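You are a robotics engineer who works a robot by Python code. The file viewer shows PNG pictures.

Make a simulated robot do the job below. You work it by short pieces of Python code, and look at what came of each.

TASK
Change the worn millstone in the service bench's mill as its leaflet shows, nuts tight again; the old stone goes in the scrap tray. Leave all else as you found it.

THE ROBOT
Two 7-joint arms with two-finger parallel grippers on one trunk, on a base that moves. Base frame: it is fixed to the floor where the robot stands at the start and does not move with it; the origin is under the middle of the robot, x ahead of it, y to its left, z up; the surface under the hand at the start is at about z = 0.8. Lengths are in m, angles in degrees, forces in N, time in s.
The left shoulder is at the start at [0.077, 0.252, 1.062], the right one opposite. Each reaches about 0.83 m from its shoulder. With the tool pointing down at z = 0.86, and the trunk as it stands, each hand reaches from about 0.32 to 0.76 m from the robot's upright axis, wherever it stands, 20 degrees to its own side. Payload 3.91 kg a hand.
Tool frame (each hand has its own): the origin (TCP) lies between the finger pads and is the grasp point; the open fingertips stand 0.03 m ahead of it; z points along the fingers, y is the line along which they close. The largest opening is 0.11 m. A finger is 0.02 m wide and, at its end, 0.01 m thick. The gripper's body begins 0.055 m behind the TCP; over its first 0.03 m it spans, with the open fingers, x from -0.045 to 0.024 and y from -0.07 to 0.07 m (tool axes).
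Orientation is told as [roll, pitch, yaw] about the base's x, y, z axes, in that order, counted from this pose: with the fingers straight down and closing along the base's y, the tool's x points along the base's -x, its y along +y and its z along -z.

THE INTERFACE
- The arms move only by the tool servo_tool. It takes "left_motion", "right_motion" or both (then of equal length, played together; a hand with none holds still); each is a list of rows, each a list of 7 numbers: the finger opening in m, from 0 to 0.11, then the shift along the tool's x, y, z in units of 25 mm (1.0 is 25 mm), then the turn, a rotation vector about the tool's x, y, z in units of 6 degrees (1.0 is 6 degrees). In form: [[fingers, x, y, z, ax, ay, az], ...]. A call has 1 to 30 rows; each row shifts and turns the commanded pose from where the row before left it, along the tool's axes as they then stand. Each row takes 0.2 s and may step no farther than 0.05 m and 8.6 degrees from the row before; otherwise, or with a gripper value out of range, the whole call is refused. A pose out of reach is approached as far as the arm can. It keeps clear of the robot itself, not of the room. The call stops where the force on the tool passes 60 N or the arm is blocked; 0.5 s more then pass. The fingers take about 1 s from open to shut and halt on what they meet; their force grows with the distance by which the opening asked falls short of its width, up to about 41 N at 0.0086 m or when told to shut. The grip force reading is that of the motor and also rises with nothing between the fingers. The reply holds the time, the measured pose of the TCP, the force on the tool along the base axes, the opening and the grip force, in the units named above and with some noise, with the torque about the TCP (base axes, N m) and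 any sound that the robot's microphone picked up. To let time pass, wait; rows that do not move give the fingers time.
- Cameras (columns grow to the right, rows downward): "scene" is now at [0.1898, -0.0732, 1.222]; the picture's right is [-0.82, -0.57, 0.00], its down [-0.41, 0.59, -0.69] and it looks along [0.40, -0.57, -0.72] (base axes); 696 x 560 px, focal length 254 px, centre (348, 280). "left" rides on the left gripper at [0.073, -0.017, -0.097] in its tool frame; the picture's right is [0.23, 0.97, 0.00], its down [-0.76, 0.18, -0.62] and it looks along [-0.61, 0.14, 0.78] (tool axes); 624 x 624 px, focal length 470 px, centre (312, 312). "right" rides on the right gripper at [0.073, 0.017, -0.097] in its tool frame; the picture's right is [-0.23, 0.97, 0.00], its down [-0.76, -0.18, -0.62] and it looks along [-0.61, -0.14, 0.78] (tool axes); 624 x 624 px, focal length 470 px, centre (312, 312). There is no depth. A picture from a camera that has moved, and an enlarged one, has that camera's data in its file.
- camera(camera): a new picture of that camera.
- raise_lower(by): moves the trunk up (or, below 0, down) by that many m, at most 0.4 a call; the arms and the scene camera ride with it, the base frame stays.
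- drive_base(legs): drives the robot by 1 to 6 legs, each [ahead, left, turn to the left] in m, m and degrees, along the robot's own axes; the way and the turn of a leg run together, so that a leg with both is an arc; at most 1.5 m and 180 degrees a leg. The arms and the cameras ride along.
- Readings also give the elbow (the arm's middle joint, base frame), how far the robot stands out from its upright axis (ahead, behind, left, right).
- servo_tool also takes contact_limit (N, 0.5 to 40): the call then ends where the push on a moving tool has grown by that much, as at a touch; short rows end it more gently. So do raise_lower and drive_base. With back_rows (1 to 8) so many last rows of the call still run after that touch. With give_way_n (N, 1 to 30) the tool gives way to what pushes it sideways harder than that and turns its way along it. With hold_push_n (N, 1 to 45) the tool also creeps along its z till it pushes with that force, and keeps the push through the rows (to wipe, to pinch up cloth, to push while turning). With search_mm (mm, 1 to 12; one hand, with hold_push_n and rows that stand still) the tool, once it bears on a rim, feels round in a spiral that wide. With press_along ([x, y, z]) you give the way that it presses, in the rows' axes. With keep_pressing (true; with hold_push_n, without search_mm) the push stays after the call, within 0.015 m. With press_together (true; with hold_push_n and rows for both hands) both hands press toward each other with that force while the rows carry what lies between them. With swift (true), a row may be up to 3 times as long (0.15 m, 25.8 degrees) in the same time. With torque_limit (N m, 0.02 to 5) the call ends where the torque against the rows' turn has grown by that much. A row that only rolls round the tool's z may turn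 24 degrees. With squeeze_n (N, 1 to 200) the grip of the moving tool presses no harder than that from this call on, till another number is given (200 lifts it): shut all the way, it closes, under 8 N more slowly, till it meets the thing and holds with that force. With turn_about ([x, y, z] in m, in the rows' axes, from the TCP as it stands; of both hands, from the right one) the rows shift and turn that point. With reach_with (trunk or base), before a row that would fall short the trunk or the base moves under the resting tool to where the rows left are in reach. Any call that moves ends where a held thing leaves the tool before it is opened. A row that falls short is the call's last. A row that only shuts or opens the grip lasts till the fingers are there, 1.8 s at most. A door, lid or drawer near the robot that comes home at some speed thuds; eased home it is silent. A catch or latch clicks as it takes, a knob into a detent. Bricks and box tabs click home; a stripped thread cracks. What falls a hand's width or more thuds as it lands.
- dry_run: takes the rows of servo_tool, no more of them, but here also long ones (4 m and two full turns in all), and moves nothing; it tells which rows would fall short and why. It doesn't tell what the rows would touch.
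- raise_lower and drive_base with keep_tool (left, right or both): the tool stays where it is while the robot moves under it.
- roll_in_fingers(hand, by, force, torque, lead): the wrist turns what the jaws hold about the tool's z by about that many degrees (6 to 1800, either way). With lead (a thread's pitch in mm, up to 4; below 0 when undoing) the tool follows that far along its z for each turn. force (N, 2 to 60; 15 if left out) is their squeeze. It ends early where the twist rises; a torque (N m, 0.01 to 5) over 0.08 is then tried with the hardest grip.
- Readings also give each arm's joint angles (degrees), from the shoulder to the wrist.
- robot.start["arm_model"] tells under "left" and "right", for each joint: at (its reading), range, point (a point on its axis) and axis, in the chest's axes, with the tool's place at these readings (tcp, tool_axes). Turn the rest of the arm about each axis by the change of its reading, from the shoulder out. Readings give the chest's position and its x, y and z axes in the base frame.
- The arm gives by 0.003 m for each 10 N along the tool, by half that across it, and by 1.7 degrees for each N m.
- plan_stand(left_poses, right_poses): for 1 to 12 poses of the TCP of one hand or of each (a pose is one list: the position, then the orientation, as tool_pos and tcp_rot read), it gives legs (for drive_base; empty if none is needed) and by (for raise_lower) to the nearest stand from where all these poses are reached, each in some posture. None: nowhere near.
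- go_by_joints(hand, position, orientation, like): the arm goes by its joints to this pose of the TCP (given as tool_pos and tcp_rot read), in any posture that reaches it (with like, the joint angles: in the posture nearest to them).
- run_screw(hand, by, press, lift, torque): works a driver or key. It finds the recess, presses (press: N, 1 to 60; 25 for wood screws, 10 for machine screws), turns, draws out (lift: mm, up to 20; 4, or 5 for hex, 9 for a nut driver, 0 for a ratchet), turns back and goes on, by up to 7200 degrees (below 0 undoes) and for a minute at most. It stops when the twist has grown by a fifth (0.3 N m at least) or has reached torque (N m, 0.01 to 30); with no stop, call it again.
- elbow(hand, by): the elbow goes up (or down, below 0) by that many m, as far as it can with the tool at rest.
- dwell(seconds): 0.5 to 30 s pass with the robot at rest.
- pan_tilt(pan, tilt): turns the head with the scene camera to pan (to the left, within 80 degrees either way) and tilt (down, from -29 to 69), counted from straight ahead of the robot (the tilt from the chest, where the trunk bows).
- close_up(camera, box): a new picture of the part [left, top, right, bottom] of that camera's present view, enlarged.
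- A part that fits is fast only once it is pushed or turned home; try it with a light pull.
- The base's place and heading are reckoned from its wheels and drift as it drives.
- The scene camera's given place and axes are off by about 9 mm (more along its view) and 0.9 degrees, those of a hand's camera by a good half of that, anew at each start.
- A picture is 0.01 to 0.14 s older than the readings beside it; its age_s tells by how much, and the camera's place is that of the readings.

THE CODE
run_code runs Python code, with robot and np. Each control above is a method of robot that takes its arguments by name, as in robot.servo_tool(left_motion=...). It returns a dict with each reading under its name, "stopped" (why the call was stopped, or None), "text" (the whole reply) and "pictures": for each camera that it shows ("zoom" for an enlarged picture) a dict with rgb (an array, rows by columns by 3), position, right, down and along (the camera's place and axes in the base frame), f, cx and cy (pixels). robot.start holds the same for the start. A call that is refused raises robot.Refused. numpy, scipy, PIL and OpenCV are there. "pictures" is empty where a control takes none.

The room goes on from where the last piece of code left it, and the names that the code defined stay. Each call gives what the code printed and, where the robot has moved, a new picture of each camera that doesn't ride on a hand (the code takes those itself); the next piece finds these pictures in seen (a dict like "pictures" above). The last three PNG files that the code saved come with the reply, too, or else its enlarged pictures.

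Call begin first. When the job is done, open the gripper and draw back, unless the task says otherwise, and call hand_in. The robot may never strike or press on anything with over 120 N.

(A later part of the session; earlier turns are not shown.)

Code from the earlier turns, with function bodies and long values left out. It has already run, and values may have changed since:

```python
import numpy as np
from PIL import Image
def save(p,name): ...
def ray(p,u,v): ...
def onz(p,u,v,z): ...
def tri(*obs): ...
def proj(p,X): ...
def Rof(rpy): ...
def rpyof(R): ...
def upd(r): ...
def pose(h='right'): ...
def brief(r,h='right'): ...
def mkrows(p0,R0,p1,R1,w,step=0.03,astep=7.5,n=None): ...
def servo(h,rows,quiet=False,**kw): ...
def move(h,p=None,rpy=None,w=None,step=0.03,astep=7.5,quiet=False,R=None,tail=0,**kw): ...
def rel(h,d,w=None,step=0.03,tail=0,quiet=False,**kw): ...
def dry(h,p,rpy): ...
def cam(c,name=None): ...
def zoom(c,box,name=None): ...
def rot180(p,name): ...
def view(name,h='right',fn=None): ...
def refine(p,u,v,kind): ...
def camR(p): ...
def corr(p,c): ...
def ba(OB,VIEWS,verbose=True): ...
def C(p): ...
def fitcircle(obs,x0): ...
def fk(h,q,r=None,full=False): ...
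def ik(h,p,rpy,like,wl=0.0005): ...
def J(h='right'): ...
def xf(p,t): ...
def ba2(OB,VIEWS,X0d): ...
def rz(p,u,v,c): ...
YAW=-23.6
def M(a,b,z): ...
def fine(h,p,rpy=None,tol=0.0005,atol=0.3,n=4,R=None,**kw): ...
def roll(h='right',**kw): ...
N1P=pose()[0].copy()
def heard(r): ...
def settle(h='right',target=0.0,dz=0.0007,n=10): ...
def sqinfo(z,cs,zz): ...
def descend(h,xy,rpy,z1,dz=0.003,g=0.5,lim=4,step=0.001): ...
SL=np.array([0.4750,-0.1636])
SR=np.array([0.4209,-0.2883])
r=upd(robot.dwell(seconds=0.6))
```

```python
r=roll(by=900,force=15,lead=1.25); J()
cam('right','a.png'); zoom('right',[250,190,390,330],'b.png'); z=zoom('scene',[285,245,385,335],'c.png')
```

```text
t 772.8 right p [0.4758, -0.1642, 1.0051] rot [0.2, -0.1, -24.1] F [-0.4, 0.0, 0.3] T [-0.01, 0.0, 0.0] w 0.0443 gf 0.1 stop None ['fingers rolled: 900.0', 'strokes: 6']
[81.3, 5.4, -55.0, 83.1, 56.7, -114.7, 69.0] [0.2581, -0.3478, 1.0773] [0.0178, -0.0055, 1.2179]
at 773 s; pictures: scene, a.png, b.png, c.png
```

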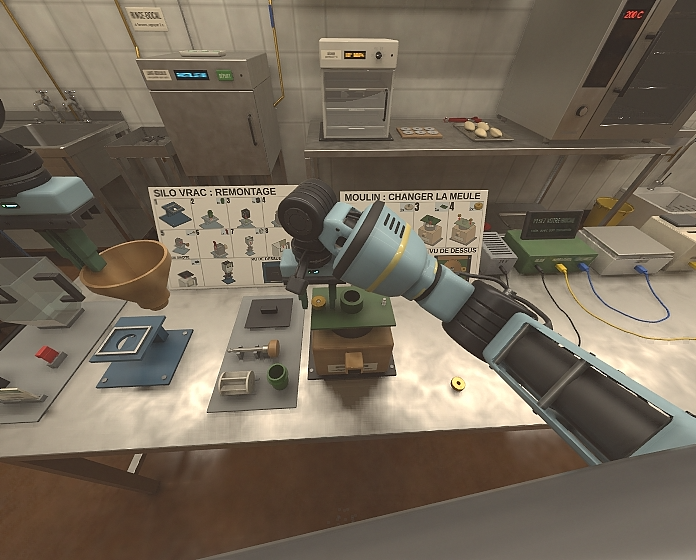

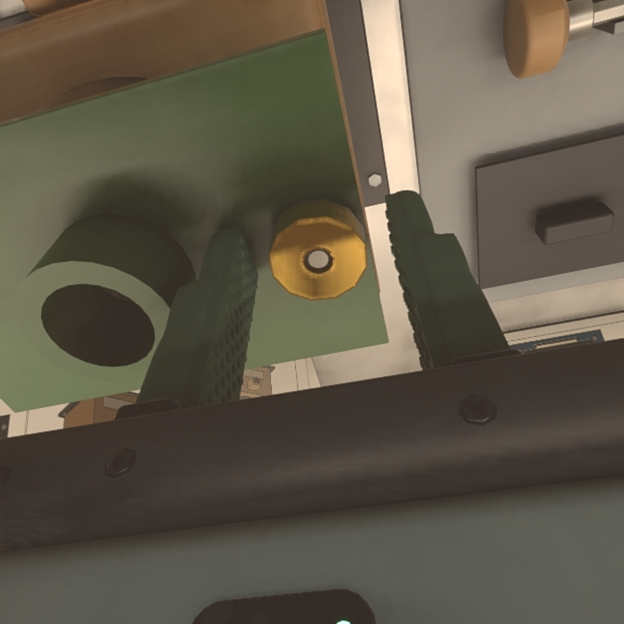

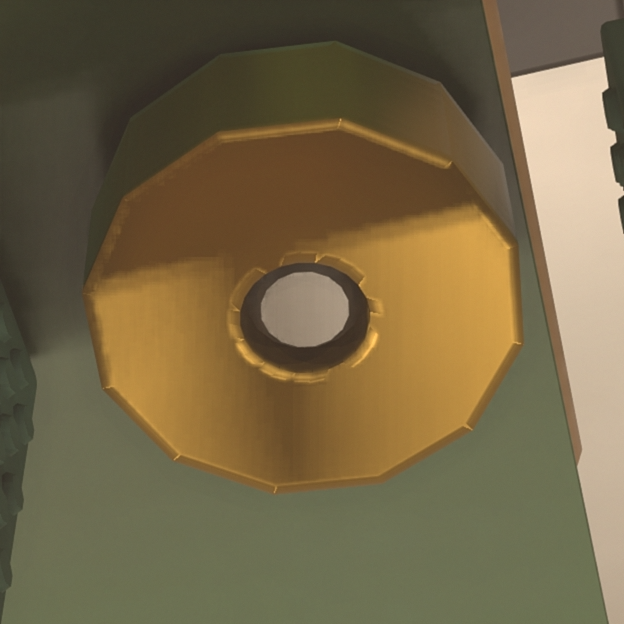

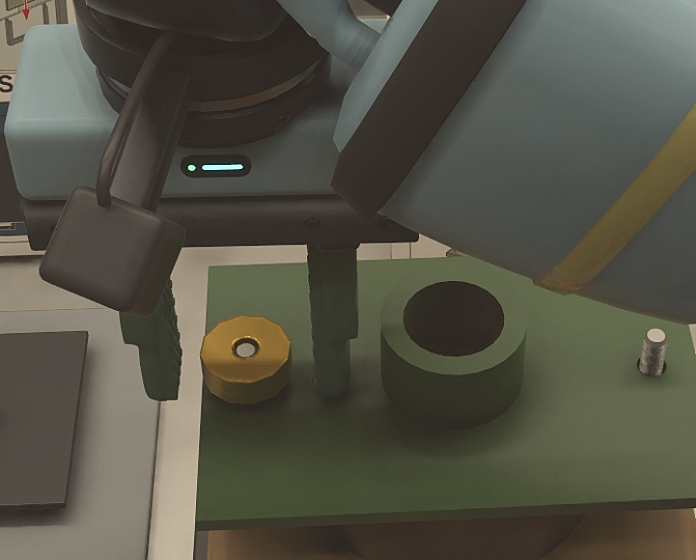

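```python
r=upd(robot.elbow(hand='right',by=0.1)); brief(r); J()
move('right',[*SL,1.0058],[0,0,YAW],tail=2,w=0.044)
r=roll(by=540,force=15,lead=1.25); J()
cam('right','a.png'); zoom('right',[250,190,390,330],'b.png'); z=zoom('scene',[285,245,385,335],'c.png')
```

```text
t 774.1 right p [0.4757, -0.164, 1.0053] rot [0.2, -0.1, -24.1] F [1.3, -0.4, -0.2] T [0.04, -0.03, 0.0] w 0.0443 gf 0.0 stop None []
[101.7, 12.9, -84.6, 83.2, 83.6, -93.1, 77.1] [0.2657, -0.3918, 1.181] [0.0181, -0.0047, 1.218]
t 774.8 right p [0.4744, -0.1636, 1.0058] rot [0.2, -0.1, -23.6] F [0.3, 0.3, -0.2] T [-0.02, 0.02, 0.02] w 0.0443 gf 0.1 stop None ["right joints allow a turn about the tool's z of: [100.0, -240.0]"]
t 825.8 right p [0.4748, -0.1633, 1.0049] rot [-0.1, -0.8, 73.5] F [-0.5, 0.5, 0.3] T [0.02, 0.0, 0.0] w 0.0428 gf 0.0 stop it turns too hard, or the strokes slip, at about 0.38 N m ['fingers rolled: 442.0', 'strokes: 6', 'stopped: it turns too hard, or the strokes slip, at about 0.38 N m']
[90.7, 10.8, -69.2, 83.5, 70.9, -103.9, -23.2] [0.2625, -0.3778, 1.1245] [0.0182, -0.0048, 1.2179]
at 826 s; pictures: scene, a.png, b.png, c.png
```

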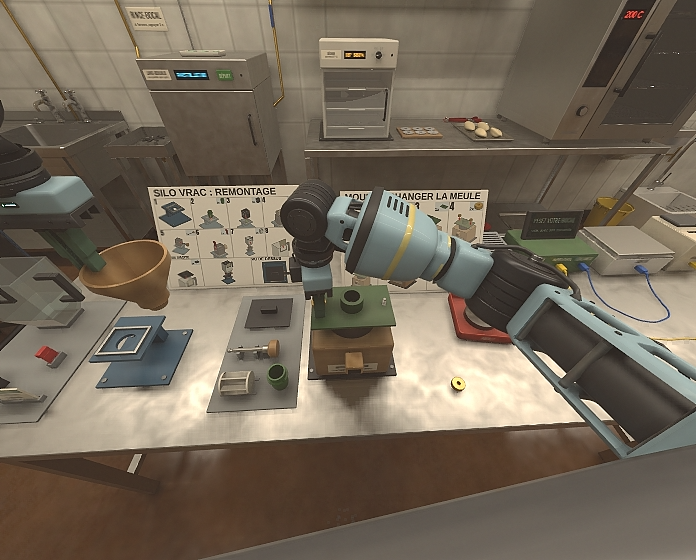

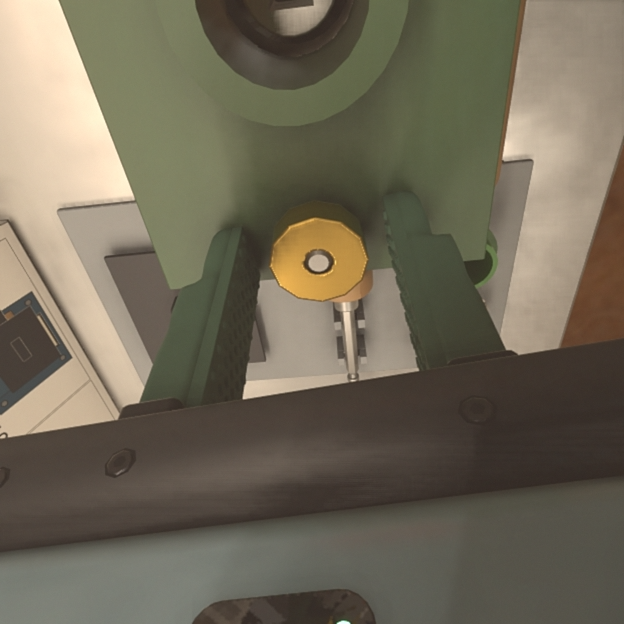

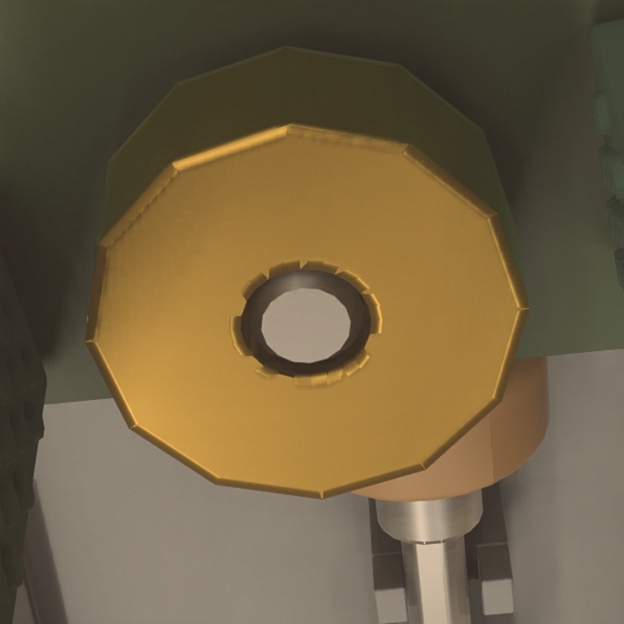

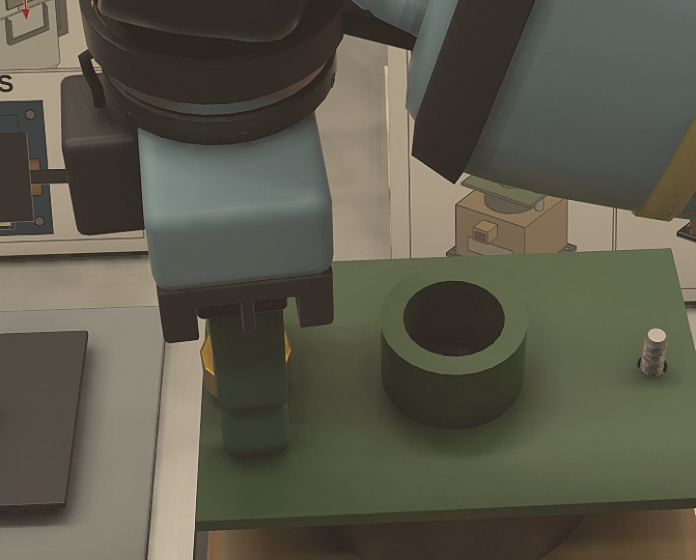

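```python
rel('right',[0,0,0.06],step=0.01,w=0.045)
move('right',rpy=[0,0,YAW])
move('right',[N1P[0],N1P[1],1.06],[0,0,YAW],w=0.045)
move('right',[N1P[0],N1P[1],0.872],[0,0,YAW],w=0.045,step=0.025,tail=2); J()
G2=view('G2',fn='a.png'); print(N1P,pose()[0])
z=zoom('scene',[285,245,385,335],'c.png')
```

```text
t 827.8 right p [0.4752, -0.1637, 1.0646] rot [-0.1, -0.8, 73.5] F [0.0, -0.5, 0.3] T [-0.02, -0.03, 0.02] w 0.0449 gf 0.0 stop None ["right joints allow a turn about the tool's z of: [190.0, -150.0]"]
t 830.8 right p [0.474, -0.1641, 1.0644] rot [0.1, -0.1, -23.9] F [0.1, 0.5, 0.3] T [-0.04, -0.03, -0.03] w 0.0449 gf 0.0 stop None ["right joints allow a turn about the tool's z of: [90.0, -240.0]"]
t 833.5 right p [0.2542, -0.4038, 1.0607] rot [0.3, -0.4, -23.6] F [0.1, 0.4, 0.2] T [0.0, -0.02, -0.02] w 0.0449 gf 0.0 stop None ["right joints allow a turn about the tool's z of: [100.0, -230.0]"]
t 835.6 right p [0.2485, -0.4013, 0.8709] rot [-0.5, 0.0, -23.5] F [0.0, 0.0, -0.7] T [0.0, -0.01, 0.01] w 0.0449 gf 0.0 stop None ["right joints allow a turn about the tool's z of: [110.0, -240.0]"]
[81.1, 67.9, -88.2, 124.1, 68.1, -77.2, 65.3] [0.0075, -0.5767, 1.142] [0.0188, -0.0069, 1.2166]
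[ 0.2515 -0.4019  0.8302] [ 0.2486 -0.4013  0.8708]
at 836 s; pictures: scene, a.png, c.png
```

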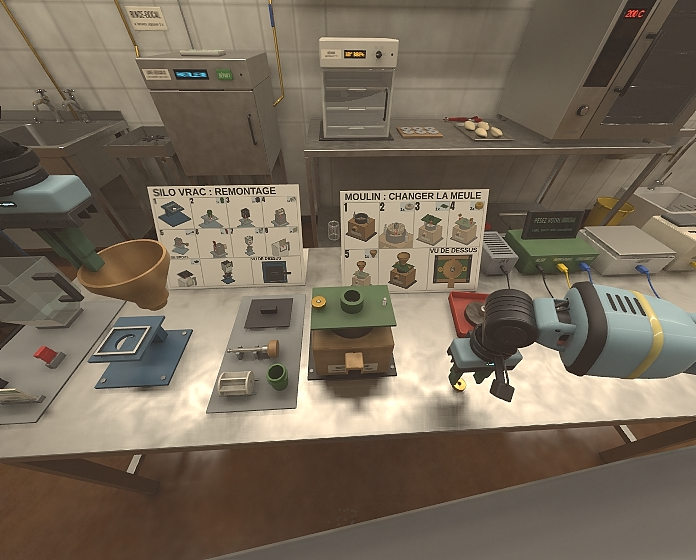

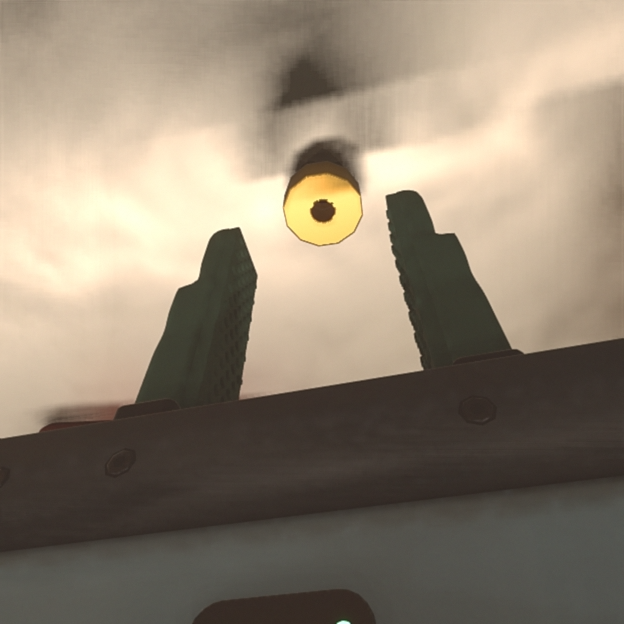

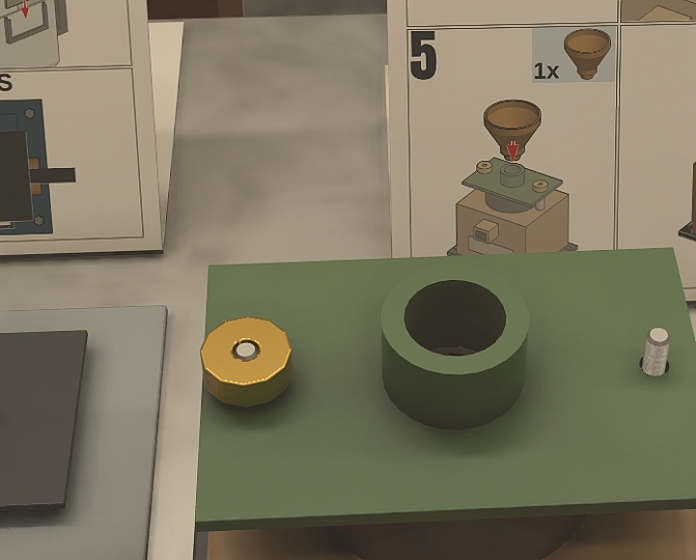

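```python
n=onz(C(G2),322.5,211,0.8155); print(n)
descend('right',[0.2515,-0.4015],[0,0,YAW],0.8338,dz=0.012,g=0.5,step=0.004)
servo('right',[[0.0,0,0,0,0,0,0]]*4,squeeze_n=15)
NUTG=pose()
rel('right',[0,0,0.02],step=0.005,tail=2)
zoom('right',[250,190,390,330],'b.png')
move('right',[0.255,-0.40,1.07],[0,0,YAW],step=0.025)
move('right',[*SR,1.07],[0,0,YAW],step=0.025,tail=1)
descend('right',SR,[0,0,YAW],1.052,dz=0.009,g=0.4,step=0.003)
H3=view('H3',fn='a.png'); print(pose()[0],proj(C(H3),[*SR,0.9875])); z=zoom('scene',[335,245,435,335],'c.png')
```

```text
[ 0.2512 -0.4001  0.8155]
  p [0.2517, -0.4018, 0.8588] [-0.4, 0.0, -23.6] err [-0.2  0.3] F [-0.4, 0.1, 0.4] [0.0, 0.0, -0.02] []
  p [0.2509, -0.4028, 0.8468] [-0.4, 0.1, -23.6] err [0.6 1.3] F [0.1, -0.4, 0.8] [0.04, -0.03, 0.0] []
  p [0.2508, -0.4007, 0.835] [0.0, 0.0, -23.6] err [ 0.7 -0.8] F [0.9, 0.7, 0.0] [0.01, 0.02, -0.04] []
  p [0.2512, -0.4005, 0.8341] [0.0, 0.0, -23.6] err [ 0.3 -1. ] F [0.4, 0.1, 0.3] [-0.01, 0.0, 0.0] []
t 843.3 right p [0.2513, -0.4005, 0.834] rot [0.0, 0.0, -23.6] F [-0.3, 0.4, 0.2] T [0.02, -0.02, 0.04] w 0.0288 gf 12.6 stop None ["right joints allow a turn about the tool's z of: [110.0, -240.0]"]
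t 844.8 right p [0.2519, -0.4011, 0.8545] rot [0.0, 0.0, -23.6] F [0.0, -0.1, -0.7] T [0.01, -0.01, 0.02] w 0.0288 gf 12.3 stop None ["right joints allow a turn about the tool's z of: [110.0, -240.0]"]
t 847.0 right p [0.255, -0.4003, 1.0693] rot [0.0, 0.0, -23.6] F [0.1, 0.4, -0.4] T [-0.01, -0.01, 0.03] w 0.0288 gf 12.1 stop None ["right joints allow a turn about the tool's z of: [100.0, -230.0]"]
t 849.4 right p [0.4198, -0.2879, 1.0693] rot [0.0, 0.1, -23.6] F [0.8, -0.1, -0.5] T [-0.01, -0.01, 0.01] w 0.0288 gf 12.3 stop None ["right joints allow a turn about the tool's z of: [100.0, -240.0]"]
  p [0.4196, -0.2895, 1.0612] [0.0, 0.0, -23.6] err [1.3 1.2] F [-0.1, -0.3, -0.1] [-0.03, 0.0, 0.0] []
  p [0.4211, -0.2888, 1.0537] [0.0, 0.1, -23.6] err [-0.2  0.5] F [0.7, -0.5, 0.7] [-0.01, -0.03, 0.01] []
  p [0.4199, -0.2876, 1.0519] [0.0, 0.0, -23.6] err [ 1.  -0.7] F [-0.8, -0.7, -0.3] [-0.01, 0.02, 0.0] []
[ 0.4199 -0.2876  1.0519] [315.5935 195.8038]
at 854 s; pictures: scene, b.png, a.png, c.png
```

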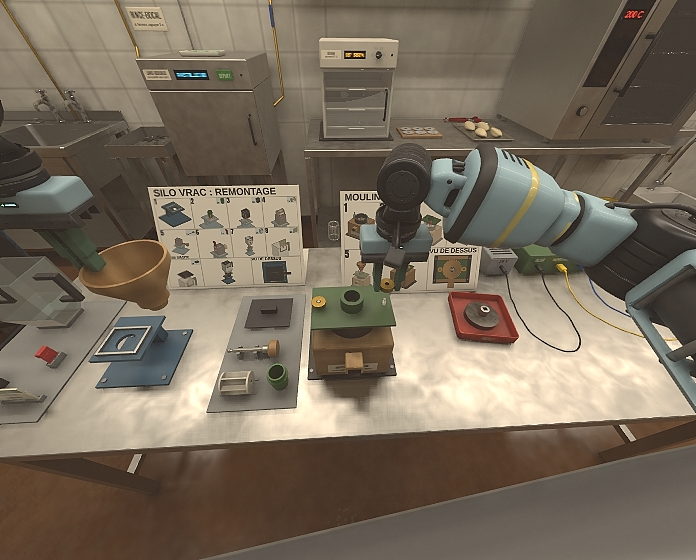

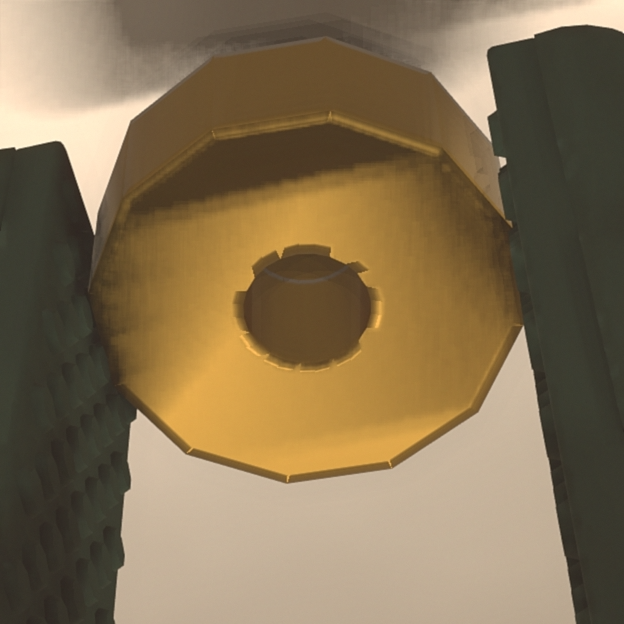

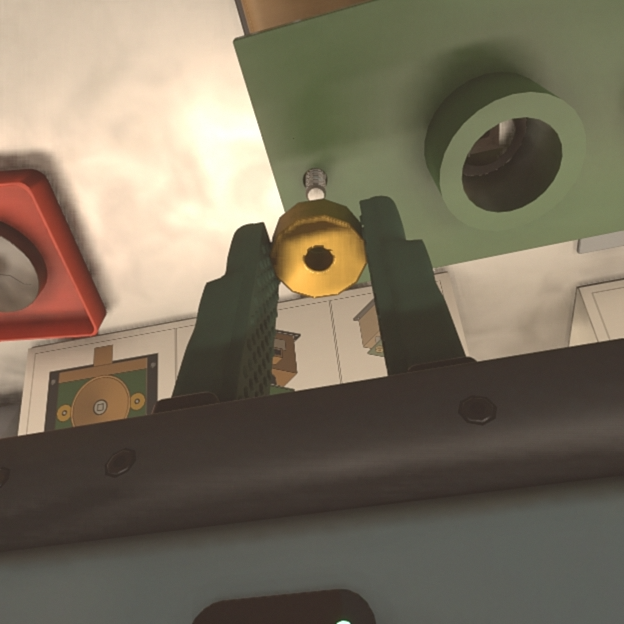

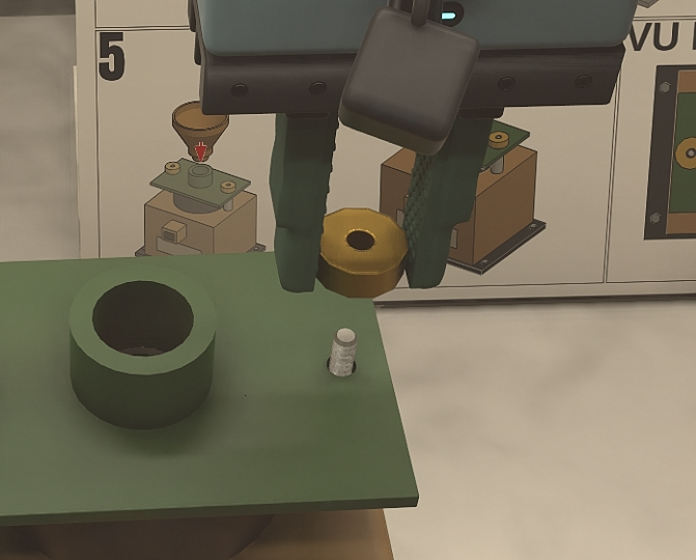

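```python
descend('right',SR,[0,0,YAW],1.027,dz=0.006,g=0.3,step=0.002,lim=3)
r=descend('right',SR,[0,0,YAW],1.006,dz=0.003,g=0.2,step=0.001,lim=3)
cam('right','a.png'); z=zoom('scene',[335,245,435,335],'c.png')
```

```text
p [0.4216, -0.2877, 1.0455] [0.0, 0.1, -23.6] err [-0.7 -0.6] F [0.8, -0.3, -1.1] [0.0, -0.01, 0.03] []
  p [0.4211, -0.2881, 1.0388] [0.0, 0.0, -23.6] err [-0.2 -0.2] F [-0.5, 0.0, -0.9] [-0.03, 0.0, 0.0] []
  p [0.4205, -0.2878, 1.0329] [0.0, 0.0, -23.6] err [ 0.4 -0.5] F [0.1, 0.0, -0.2] [-0.01, 0.01, -0.03] []
  p [0.4213, -0.2887, 1.0275] [0.0, 0.1, -23.6] err [-0.4  0.4] F [-0.8, 0.3, -0.8] [-0.03, 0.0, -0.03] []
  p [0.4217, -0.2885, 1.0244] [0.0, 0.0, -23.6] err [-0.8  0.2] F [0.8, -0.6, -1.2] [-0.01, -0.02, -0.01] []
t 861.8 right p [0.4213, -0.2892, 1.0219] rot [0.0, 0.1, -23.6] F [-0.4, -0.9, -0.3] T [-0.02, 0.02, -0.05] w 0.0288 gf 12.1 stop stopped in row 5 (right hand): the force on the tool changed by as much as was asked; the commanded pose now lies on the row's line, as far along as the tool got ["right joints allow a turn about the tool's z of: [100.0, -240.0]", "stopped in row 5 (right hand): the force on the tool changed by as much as was asked; the commanded pose now lies on the row's line, as far along as the tool got"]
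  p [0.4213, -0.2892, 1.0219] [0.0, 0.1, -23.6] err [-0.4  0.9] F [-0.4, -0.9, -0.3] [-0.02, 0.02, -0.05] []
at 862 s; pictures: scene, a.png, c.png
```

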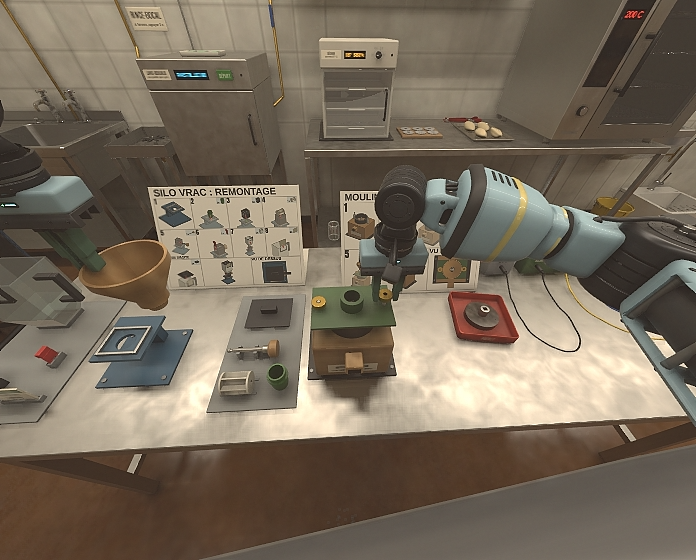

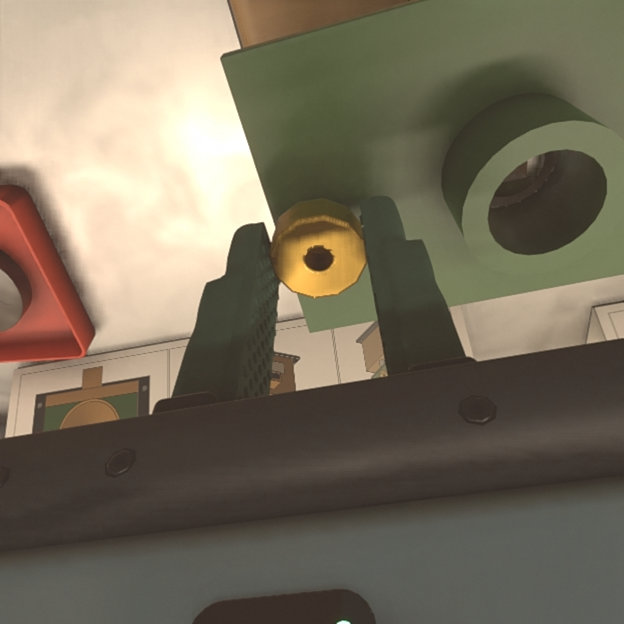

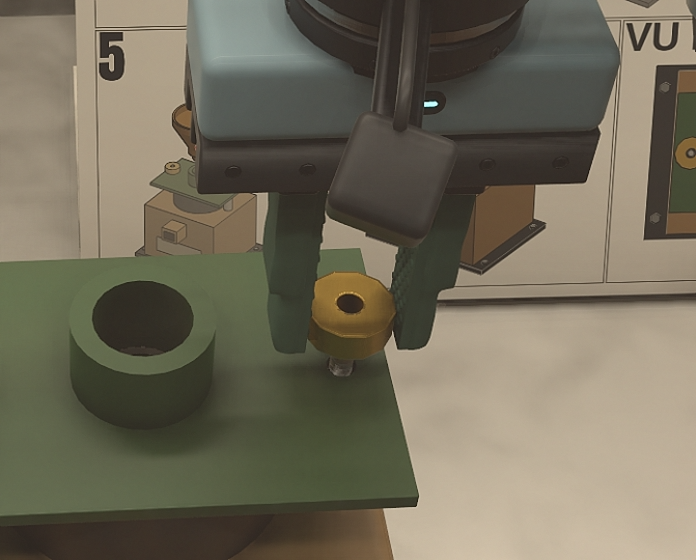

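```python
rel('right',[-0.0003,0.001,0.0015],step=0.001,tail=3)
r=descend('right',SR+[0,0.0003],[0,0,YAW],1.006,dz=0.002,g=0.2,step=0.001,lim=3)
cam('right','a.png'); z=zoom('scene',[335,245,435,335],'c.png')
```

```text
t 862.9 right p [0.4212, -0.2876, 1.0249] rot [0.0, 0.0, -23.6] F [0.2, 0.2, 0.1] T [0.01, -0.01, 0.0] w 0.0288 gf 11.9 stop None ["right joints allow a turn about the tool's z of: [100.0, -240.0]"]
t 864.1 right p [0.4219, -0.2864, 1.0226] rot [0.0, 0.1, -23.6] F [-1.5, -0.1, -0.9] T [-0.06, 0.03, 0.02] w 0.0288 gf 12.0 stop stopped in row 4 (right hand): the force on the tool changed by as much as was asked; the commanded pose now lies on the row's line, as far along as the tool got ["right joints allow a turn about the tool's z of: [100.0, -240.0]", "stopped in row 4 (right hand): the force on the tool changed by as much as was asked; the commanded pose now lies on the row's line, as far along as the tool got"]
  p [0.4219, -0.2864, 1.0226] [0.0, 0.1, -23.6] err [-1.  -1.6] F [-1.5, -0.1, -0.9] [-0.06, 0.03, 0.02] []
at 864 s; pictures: scene, a.png, c.png
```

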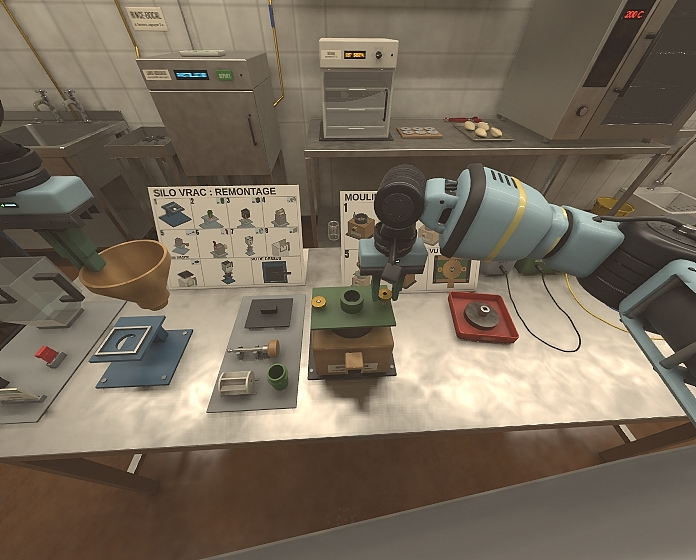

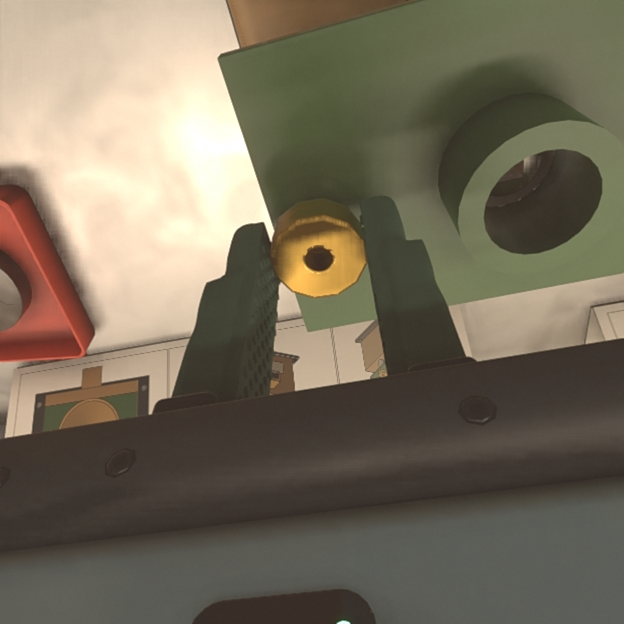

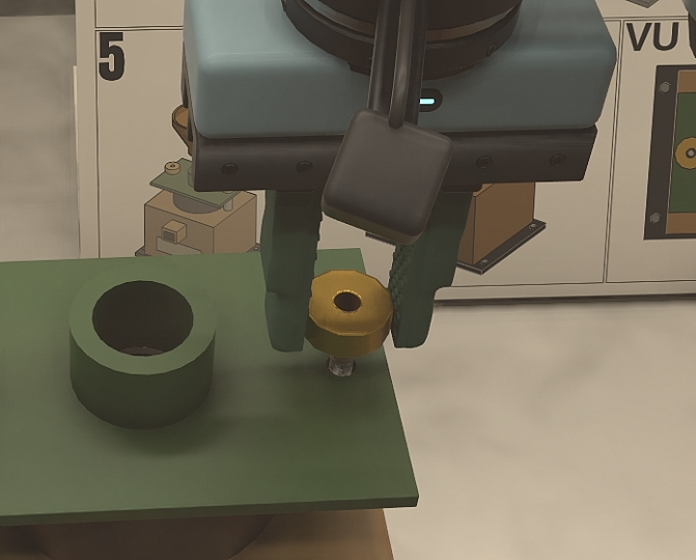

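```python
rel('right',[-0.0007,-0.0009,0.0008],step=0.001,tail=3)
for k in range(4):
    e=np.array([0.4209,-0.2880])-pose()[0][:2]
    if np.linalg.norm(e)<0.0006: break
    rel('right',[0.4*e[0],0.4*e[1],0],tail=3)
r=rel('right',[0,0,-0.006],step=0.0007,tail=2,contact_limit=3.5)
if not r['stopped']:
    r=descend('right',SR,[0,0,YAW],1.006,dz=0.003,g=0.2,step=0.001,lim=3)
cam('right','a.png'); z=zoom('scene',[335,245,435,335],'c.png')
```

```text
t 865.2 right p [0.4209, -0.2876, 1.0238] rot [0.0, 0.0, -23.6] F [0.2, 0.5, -0.9] T [-0.04, 0.01, -0.03] w 0.0288 gf 12.1 stop None ["right joints allow a turn about the tool's z of: [100.0, -240.0]"]
t 867.6 right p [0.421, -0.2894, 1.0167] rot [0.0, 0.0, -23.6] F [0.0, 0.3, 0.5] T [-0.02, -0.01, 0.0] w 0.0288 gf 11.5 stop None ["right joints allow a turn about the tool's z of: [100.0, -240.0]"]
  p [0.4209, -0.2881, 1.0142] [0.0, 0.1, -23.6] err [ 0.  -0.2] F [0.4, -0.8, -0.7] [-0.01, -0.01, -0.05] []
  p [0.4212, -0.2887, 1.0115] [0.0, 0.1, -23.6] err [-0.3  0.4] F [-1.0, 0.2, 1.0] [0.03, 0.0, 0.02] []
t 871.6 right p [0.4211, -0.2887, 1.0115] rot [0.0, 0.1, -23.6] F [-0.1, -0.2, 0.6] T [-0.01, 0.03, -0.04] w 0.0282 gf 12.6 stop stopped in row 4 (right hand): the force on the tool changed by as much as was asked; the commanded pose now lies on the row's line, as far along as the tool got ["right joints allow a turn about the tool's z of: [100.0, -240.0]", "stopped in row 4 (right hand): the force on the tool changed by as much as was asked; the commanded pose now lies on the row's line, as far along as the tool got"]
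  p [0.4211, -0.2887, 1.0115] [0.0, 0.1, -23.6] err [-0.2  0.4] F [-0.1, -0.2, 0.6] [-0.01, 0.03, -0.04] []
at 872 s; pictures: scene, a.png, c.png
```

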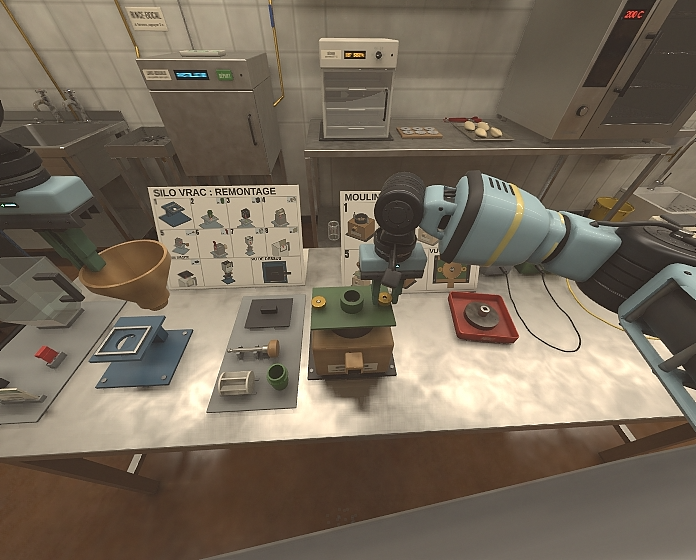

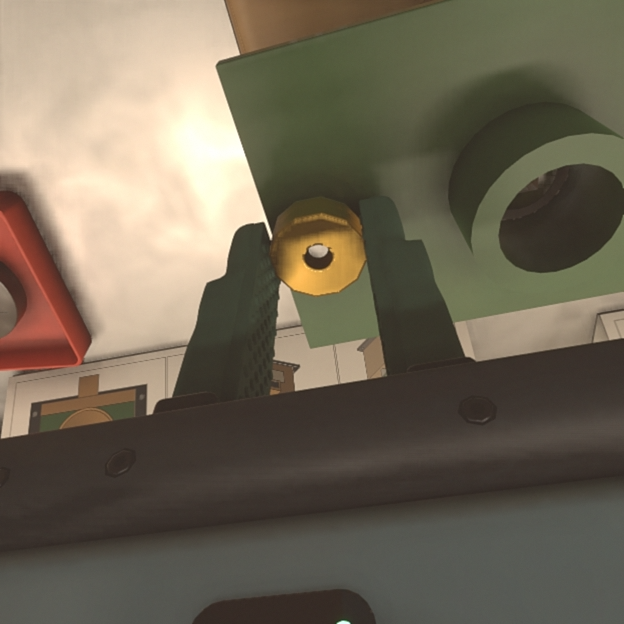

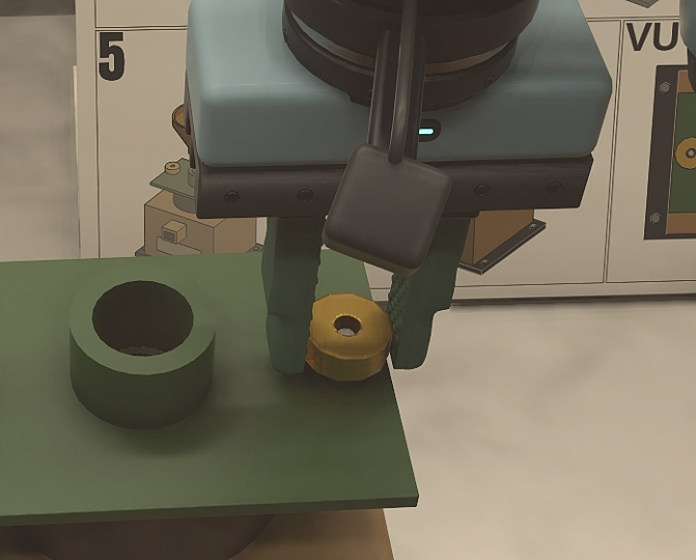

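```python
r=servo('right',[[0,0,0,0,0,0,1.0]]*14,hold_push_n=2.5,torque_limit=0.15)
rel('right',[0,0,0.0006],tail=2)
servo('right',[[0.032,0,0,0,0,0,0]]*2+[[0.043,0,0,0,0,0,0]]*2)
move('right',[*SR,1.0103],[0,0,YAW],tail=2)
zoom('right',[250,190,390,330],'a.png')
r=roll(by=900,force=15,lead=1.25); J()
zoom('right',[250,190,390,330],'b.png'); z=zoom('scene',[335,245,435,335],'c.png')
```

```text
t 874.9 right p [0.4218, -0.2875, 1.0117] rot [0.1, 0.0, -107.9] F [-0.6, 1.2, 2.3] T [-0.03, 0.05, 0.06] w 0.0274 gf 12.2 stop None ["right joints allow a turn about the tool's z of: [20.0, -320.0]"]
t 875.6 right p [0.4218, -0.2874, 1.0117] rot [0.0, 0.1, -107.8] F [0.5, 0.3, 1.3] T [0.0, 0.03, -0.03] w 0.0274 gf 12.3 stop None ["right joints allow a turn about the tool's z of: [20.0, -320.0]"]
t 877.0 right p [0.4219, -0.2875, 1.0117] rot [0.0, 0.1, -107.8] F [-0.1, 0.0, 0.0] T [0.04, -0.03, 0.01] w 0.0435 gf 0.2 stop None ["right joints allow a turn about the tool's z of: [20.0, -320.0]"]
t 879.9 right p [0.4211, -0.2889, 1.0094] rot [0.2, -0.1, -23.6] F [0.4, 0.3, 0.3] T [0.02, -0.01, 0.02] w 0.0435 gf 0.1 stop None ["right joints allow a turn about the tool's z of: [100.0, -240.0]"]
t 938.9 right p [0.4213, -0.2877, 1.0052] rot [-0.5, 0.0, -24.0] F [-0.8, -0.2, -0.2] T [-0.02, -0.01, 0.01] w 0.0435 gf 0.1 stop None ['fingers rolled: 900.0', 'strokes: 6']
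[78.9, 26.9, -53.0, 99.5, 66.0, -115.2, 65.8] [0.1932, -0.4562, 1.077] [0.018, -0.0055, 1.2172]
at 939 s; pictures: scene, a.png, b.png, c.png
```

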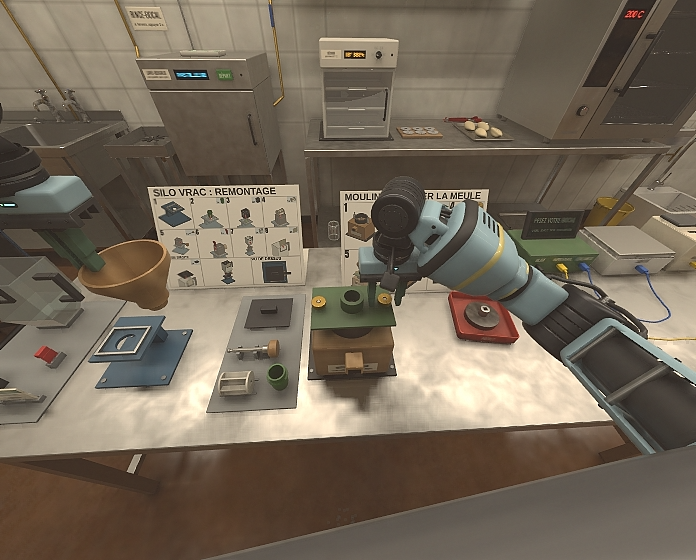

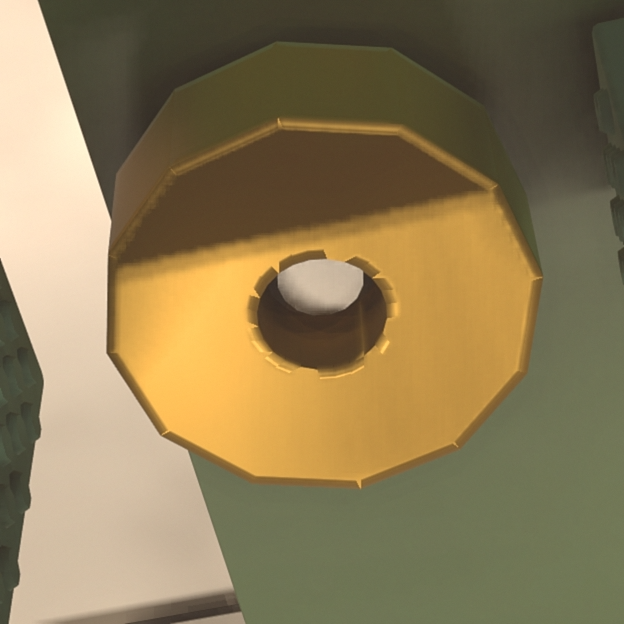

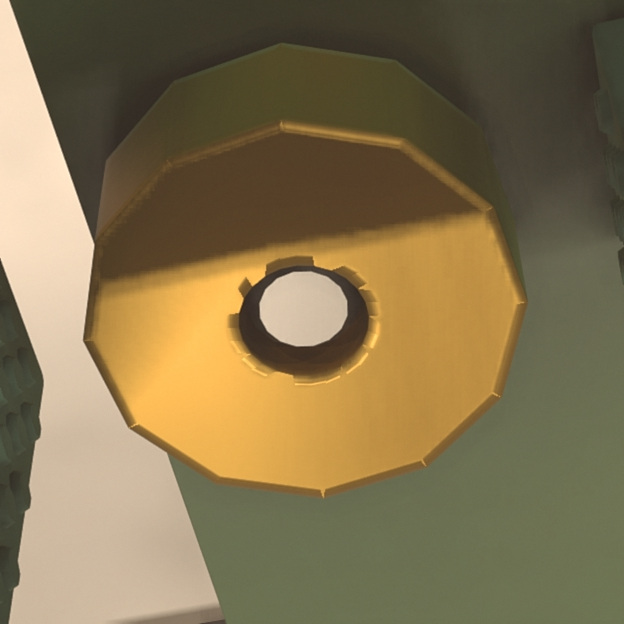

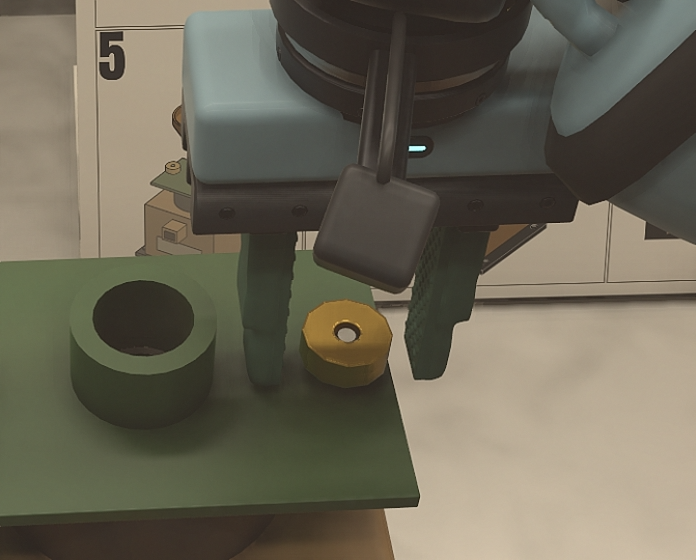

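```python
r=upd(robot.elbow(hand='right',by=0.11)); brief(r); J()
move('right',[*SR,1.0062],[0,0,YAW],tail=2,w=0.044)
r=roll(by=720,force=15,lead=1.25); J()
zoom('right',[250,190,390,330],'b.png'); z=zoom('scene',[335,245,435,335],'c.png')
```

```text
t 940.5 right p [0.4222, -0.2886, 1.0061] rot [-0.5, 0.0, -24.0] F [0.3, 0.8, 0.9] T [0.0, -0.03, 0.01] w 0.0435 gf 0.1 stop None []
[101.9, 34.5, -84.5, 99.4, 85.4, -93.3, 71.6] [0.1929, -0.4912, 1.185] [0.0182, -0.0057, 1.217]
t 941.1 right p [0.4207, -0.2873, 1.0052] rot [0.0, 0.0, -23.4] F [0.2, -0.2, 0.5] T [-0.02, 0.03, -0.01] w 0.0435 gf 0.0 stop None ["right joints allow a turn about the tool's z of: [100.0, -240.0]"]
t 1000.9 right p [0.4221, -0.2877, 1.0017] rot [0.0, -0.6, 132.0] F [0.0, -0.7, 0.0] T [0.01, 0.01, 0.0] w 0.0429 gf 0.0 stop it turns too hard, or the strokes slip, at about 0.36 N m ['fingers rolled: 563.0', 'strokes: 7', 'stopped: it turns too hard, or the strokes slip, at about 0.36 N m']
[89.0, 32.3, -67.7, 99.5, 76.5, -103.9, -86.4] [0.1913, -0.4831, 1.1269] [0.018, -0.0055, 1.2173]
at 1001 s; pictures: scene, b.png, c.png
```

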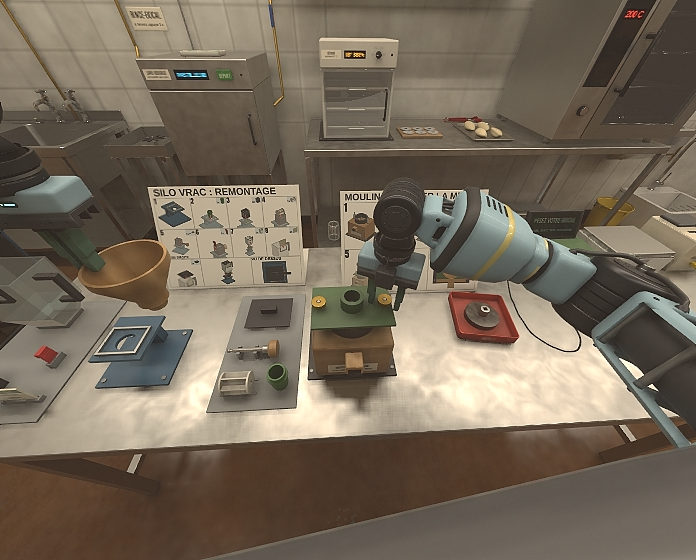

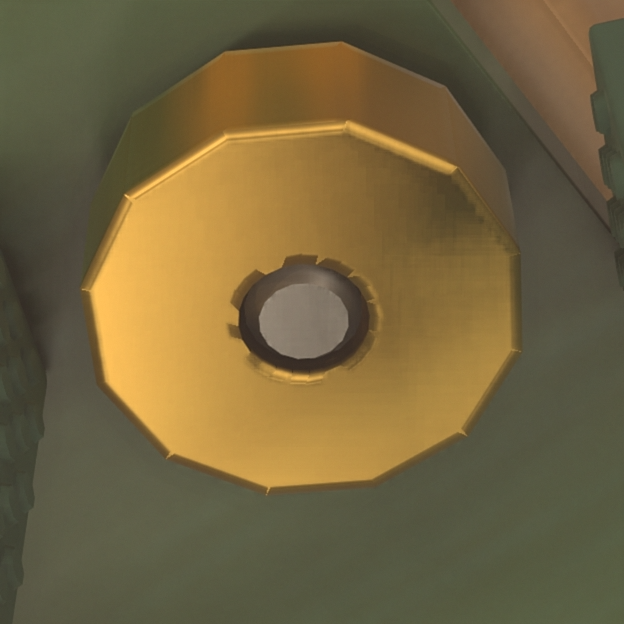

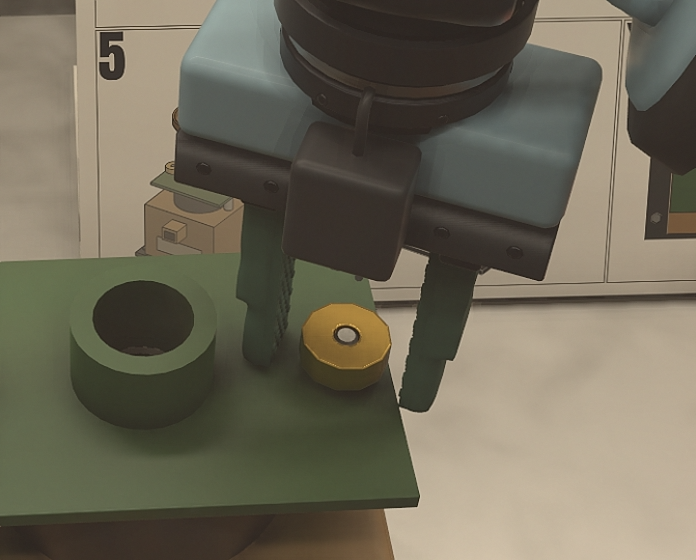

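```python
def tighttest(S,lim=0.3):
    move('right',[*S,1.03],[0,0,YAW],w=0.044,tail=1,quiet=True)
    descend('right',S,[0,0,YAW],1.0065,dz=0.009,g=0.4,step=0.003)
    a=zoom('right',[250,190,390,330])
    servo('right',[[0.0,0,0,0,0,0,0]]*4,squeeze_n=15,quiet=True)
    r=servo('right',[[0.0,0,0,0,0,0,0]]*4,squeeze_n=35)
    tot=0
    for i in range(14):
        r=servo('right',[[0,0,0,0,0,0,0.7/6]]+[[0,0,0,0,0,0,0]]*4,quiet=True); tot+=0.7
        print(r['right_tcp_rot'],r['right_force'],r['right_ft_torque'],r['right_width'],r['stopped'],heard(r))
        if abs(r['right_ft_torque'][2])>lim: break
    servo('right',[[0.032,0,0,0,0,0,0]]*2+[[0.044,0,0,0,0,0,0]]*2,quiet=True)
    b=zoom('right',[250,190,390,330])
    rel('right',[0,0,0.05],step=0.01,quiet=True)
    return np.hstack([a['rgb'],b['rgb']])
rel('right',[0,0,0.05],step=0.01,w=0.044)
move('right',rpy=[0,0,50]); move('right',rpy=[0,0,YAW])
im=tighttest(SR); Image.fromarray(im.astype(np.uint8)).save('a.png')
```

```text
t 1002.6 right p [0.4206, -0.2887, 1.0527] rot [-0.1, -0.6, 132.0] F [0.0, -0.9, -0.3] T [-0.01, -0.01, -0.01] w 0.0443 gf 0.1 stop None ["right joints allow a turn about the tool's z of: [250.0, -80.0]"]
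t 1005.2 right p [0.4209, -0.2883, 1.054] rot [0.0, -0.1, 49.8] F [-0.6, 0.0, -1.1] T [-0.02, 0.03, 0.02] w 0.0443 gf 0.0 stop None ["right joints allow a turn about the tool's z of: [170.0, -170.0]"]
t 1007.5 right p [0.4218, -0.2894, 1.0533] rot [-0.1, 0.0, -23.6] F [-0.1, 0.5, 0.3] T [0.01, 0.01, 0.02] w 0.0443 gf 0.1 stop None ["right joints allow a turn about the tool's z of: [100.0, -240.0]"]
  p [0.4197, -0.2877, 1.0208] [-0.2, 0.0, -23.5] err [ 1.2 -0.6] F [-1.1, 0.1, 0.2] [0.04, -0.01, -0.03] []
  p [0.4203, -0.2864, 1.0121] [-0.2, 0.0, -23.5] err [ 0.6 -1.9] F [0.6, -1.4, -0.5] [0.02, 0.02, 0.01] []
  p [0.4213, -0.2884, 1.0059] [-0.2, 0.0, -23.5] err [-0.4  0.1] F [0.0, 0.4, -0.1] [0.0, 0.01, 0.0] []
t 1014.7 right p [0.4212, -0.2889, 1.0058] rot [0.1, 0.0, -23.4] F [-0.3, -0.4, -0.9] T [0.02, 0.02, -0.01] w 0.0289 gf 31.7 stop None ["right joints allow a turn about the tool's z of: [100.0, -240.0]"]
[0.2, 0.1, -23.8] [0.1, -0.2, 0.3] [0.02, -0.01, 0.14] 0.0289 None []
[0.2, -0.2, -24.7] [-0.1, 0.5, 0.3] [-0.01, -0.04, 0.19] 0.0289 None []
[0.1, -0.1, -25.3] [0.0, -0.1, -0.5] [0.01, -0.04, 0.11] 0.0289 None []
[0.1, -0.1, -26.2] [0.1, 0.2, -0.9] [0.01, 0.03, 0.16] 0.0289 None []
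[0.1, 0.0, -26.8] [-0.2, -0.8, -0.7] [0.02, -0.04, 0.16] 0.0289 None []
[0.1, -0.1, -27.6] [0.1, -0.4, 0.5] [-0.05, 0.01, 0.15] 0.0289 None []
[0.2, -0.1, -28.2] [-0.7, -0.6, 0.6] [-0.02, 0.03, 0.14] 0.0289 None []
[0.2, -0.1, -28.7] [0.2, -0.2, 0.2] [-0.03, -0.01, 0.14] 0.0289 None []
[0.2, -0.1, -29.5] [-0.5, -0.1, 0.7] [0.03, -0.03, 0.16] 0.0289 None []
[0.1, -0.1, -30.3] [0.1, 0.1, -0.6] [-0.02, 0.0, 0.15] 0.0289 None []
[0.1, -0.1, -30.8] [-0.6, 0.5, 0.2] [0.0, 0.02, 0.11] 0.0289 None []
[0.1, 0.0, -31.4] [-0.2, -0.1, 0.9] [-0.02, -0.01, 0.14] 0.0289 None []
[0.0, -0.1, -32.3] [1.1, 0.0, 0.3] [0.0, 0.01, 0.12] 0.0289 None []
[0.1, -0.1, -33.1] [0.5, -0.4, 0.5] [-0.04, 0.01, 0.13] 0.0289 None []
at 1033 s; pictures: scene, a.png
```

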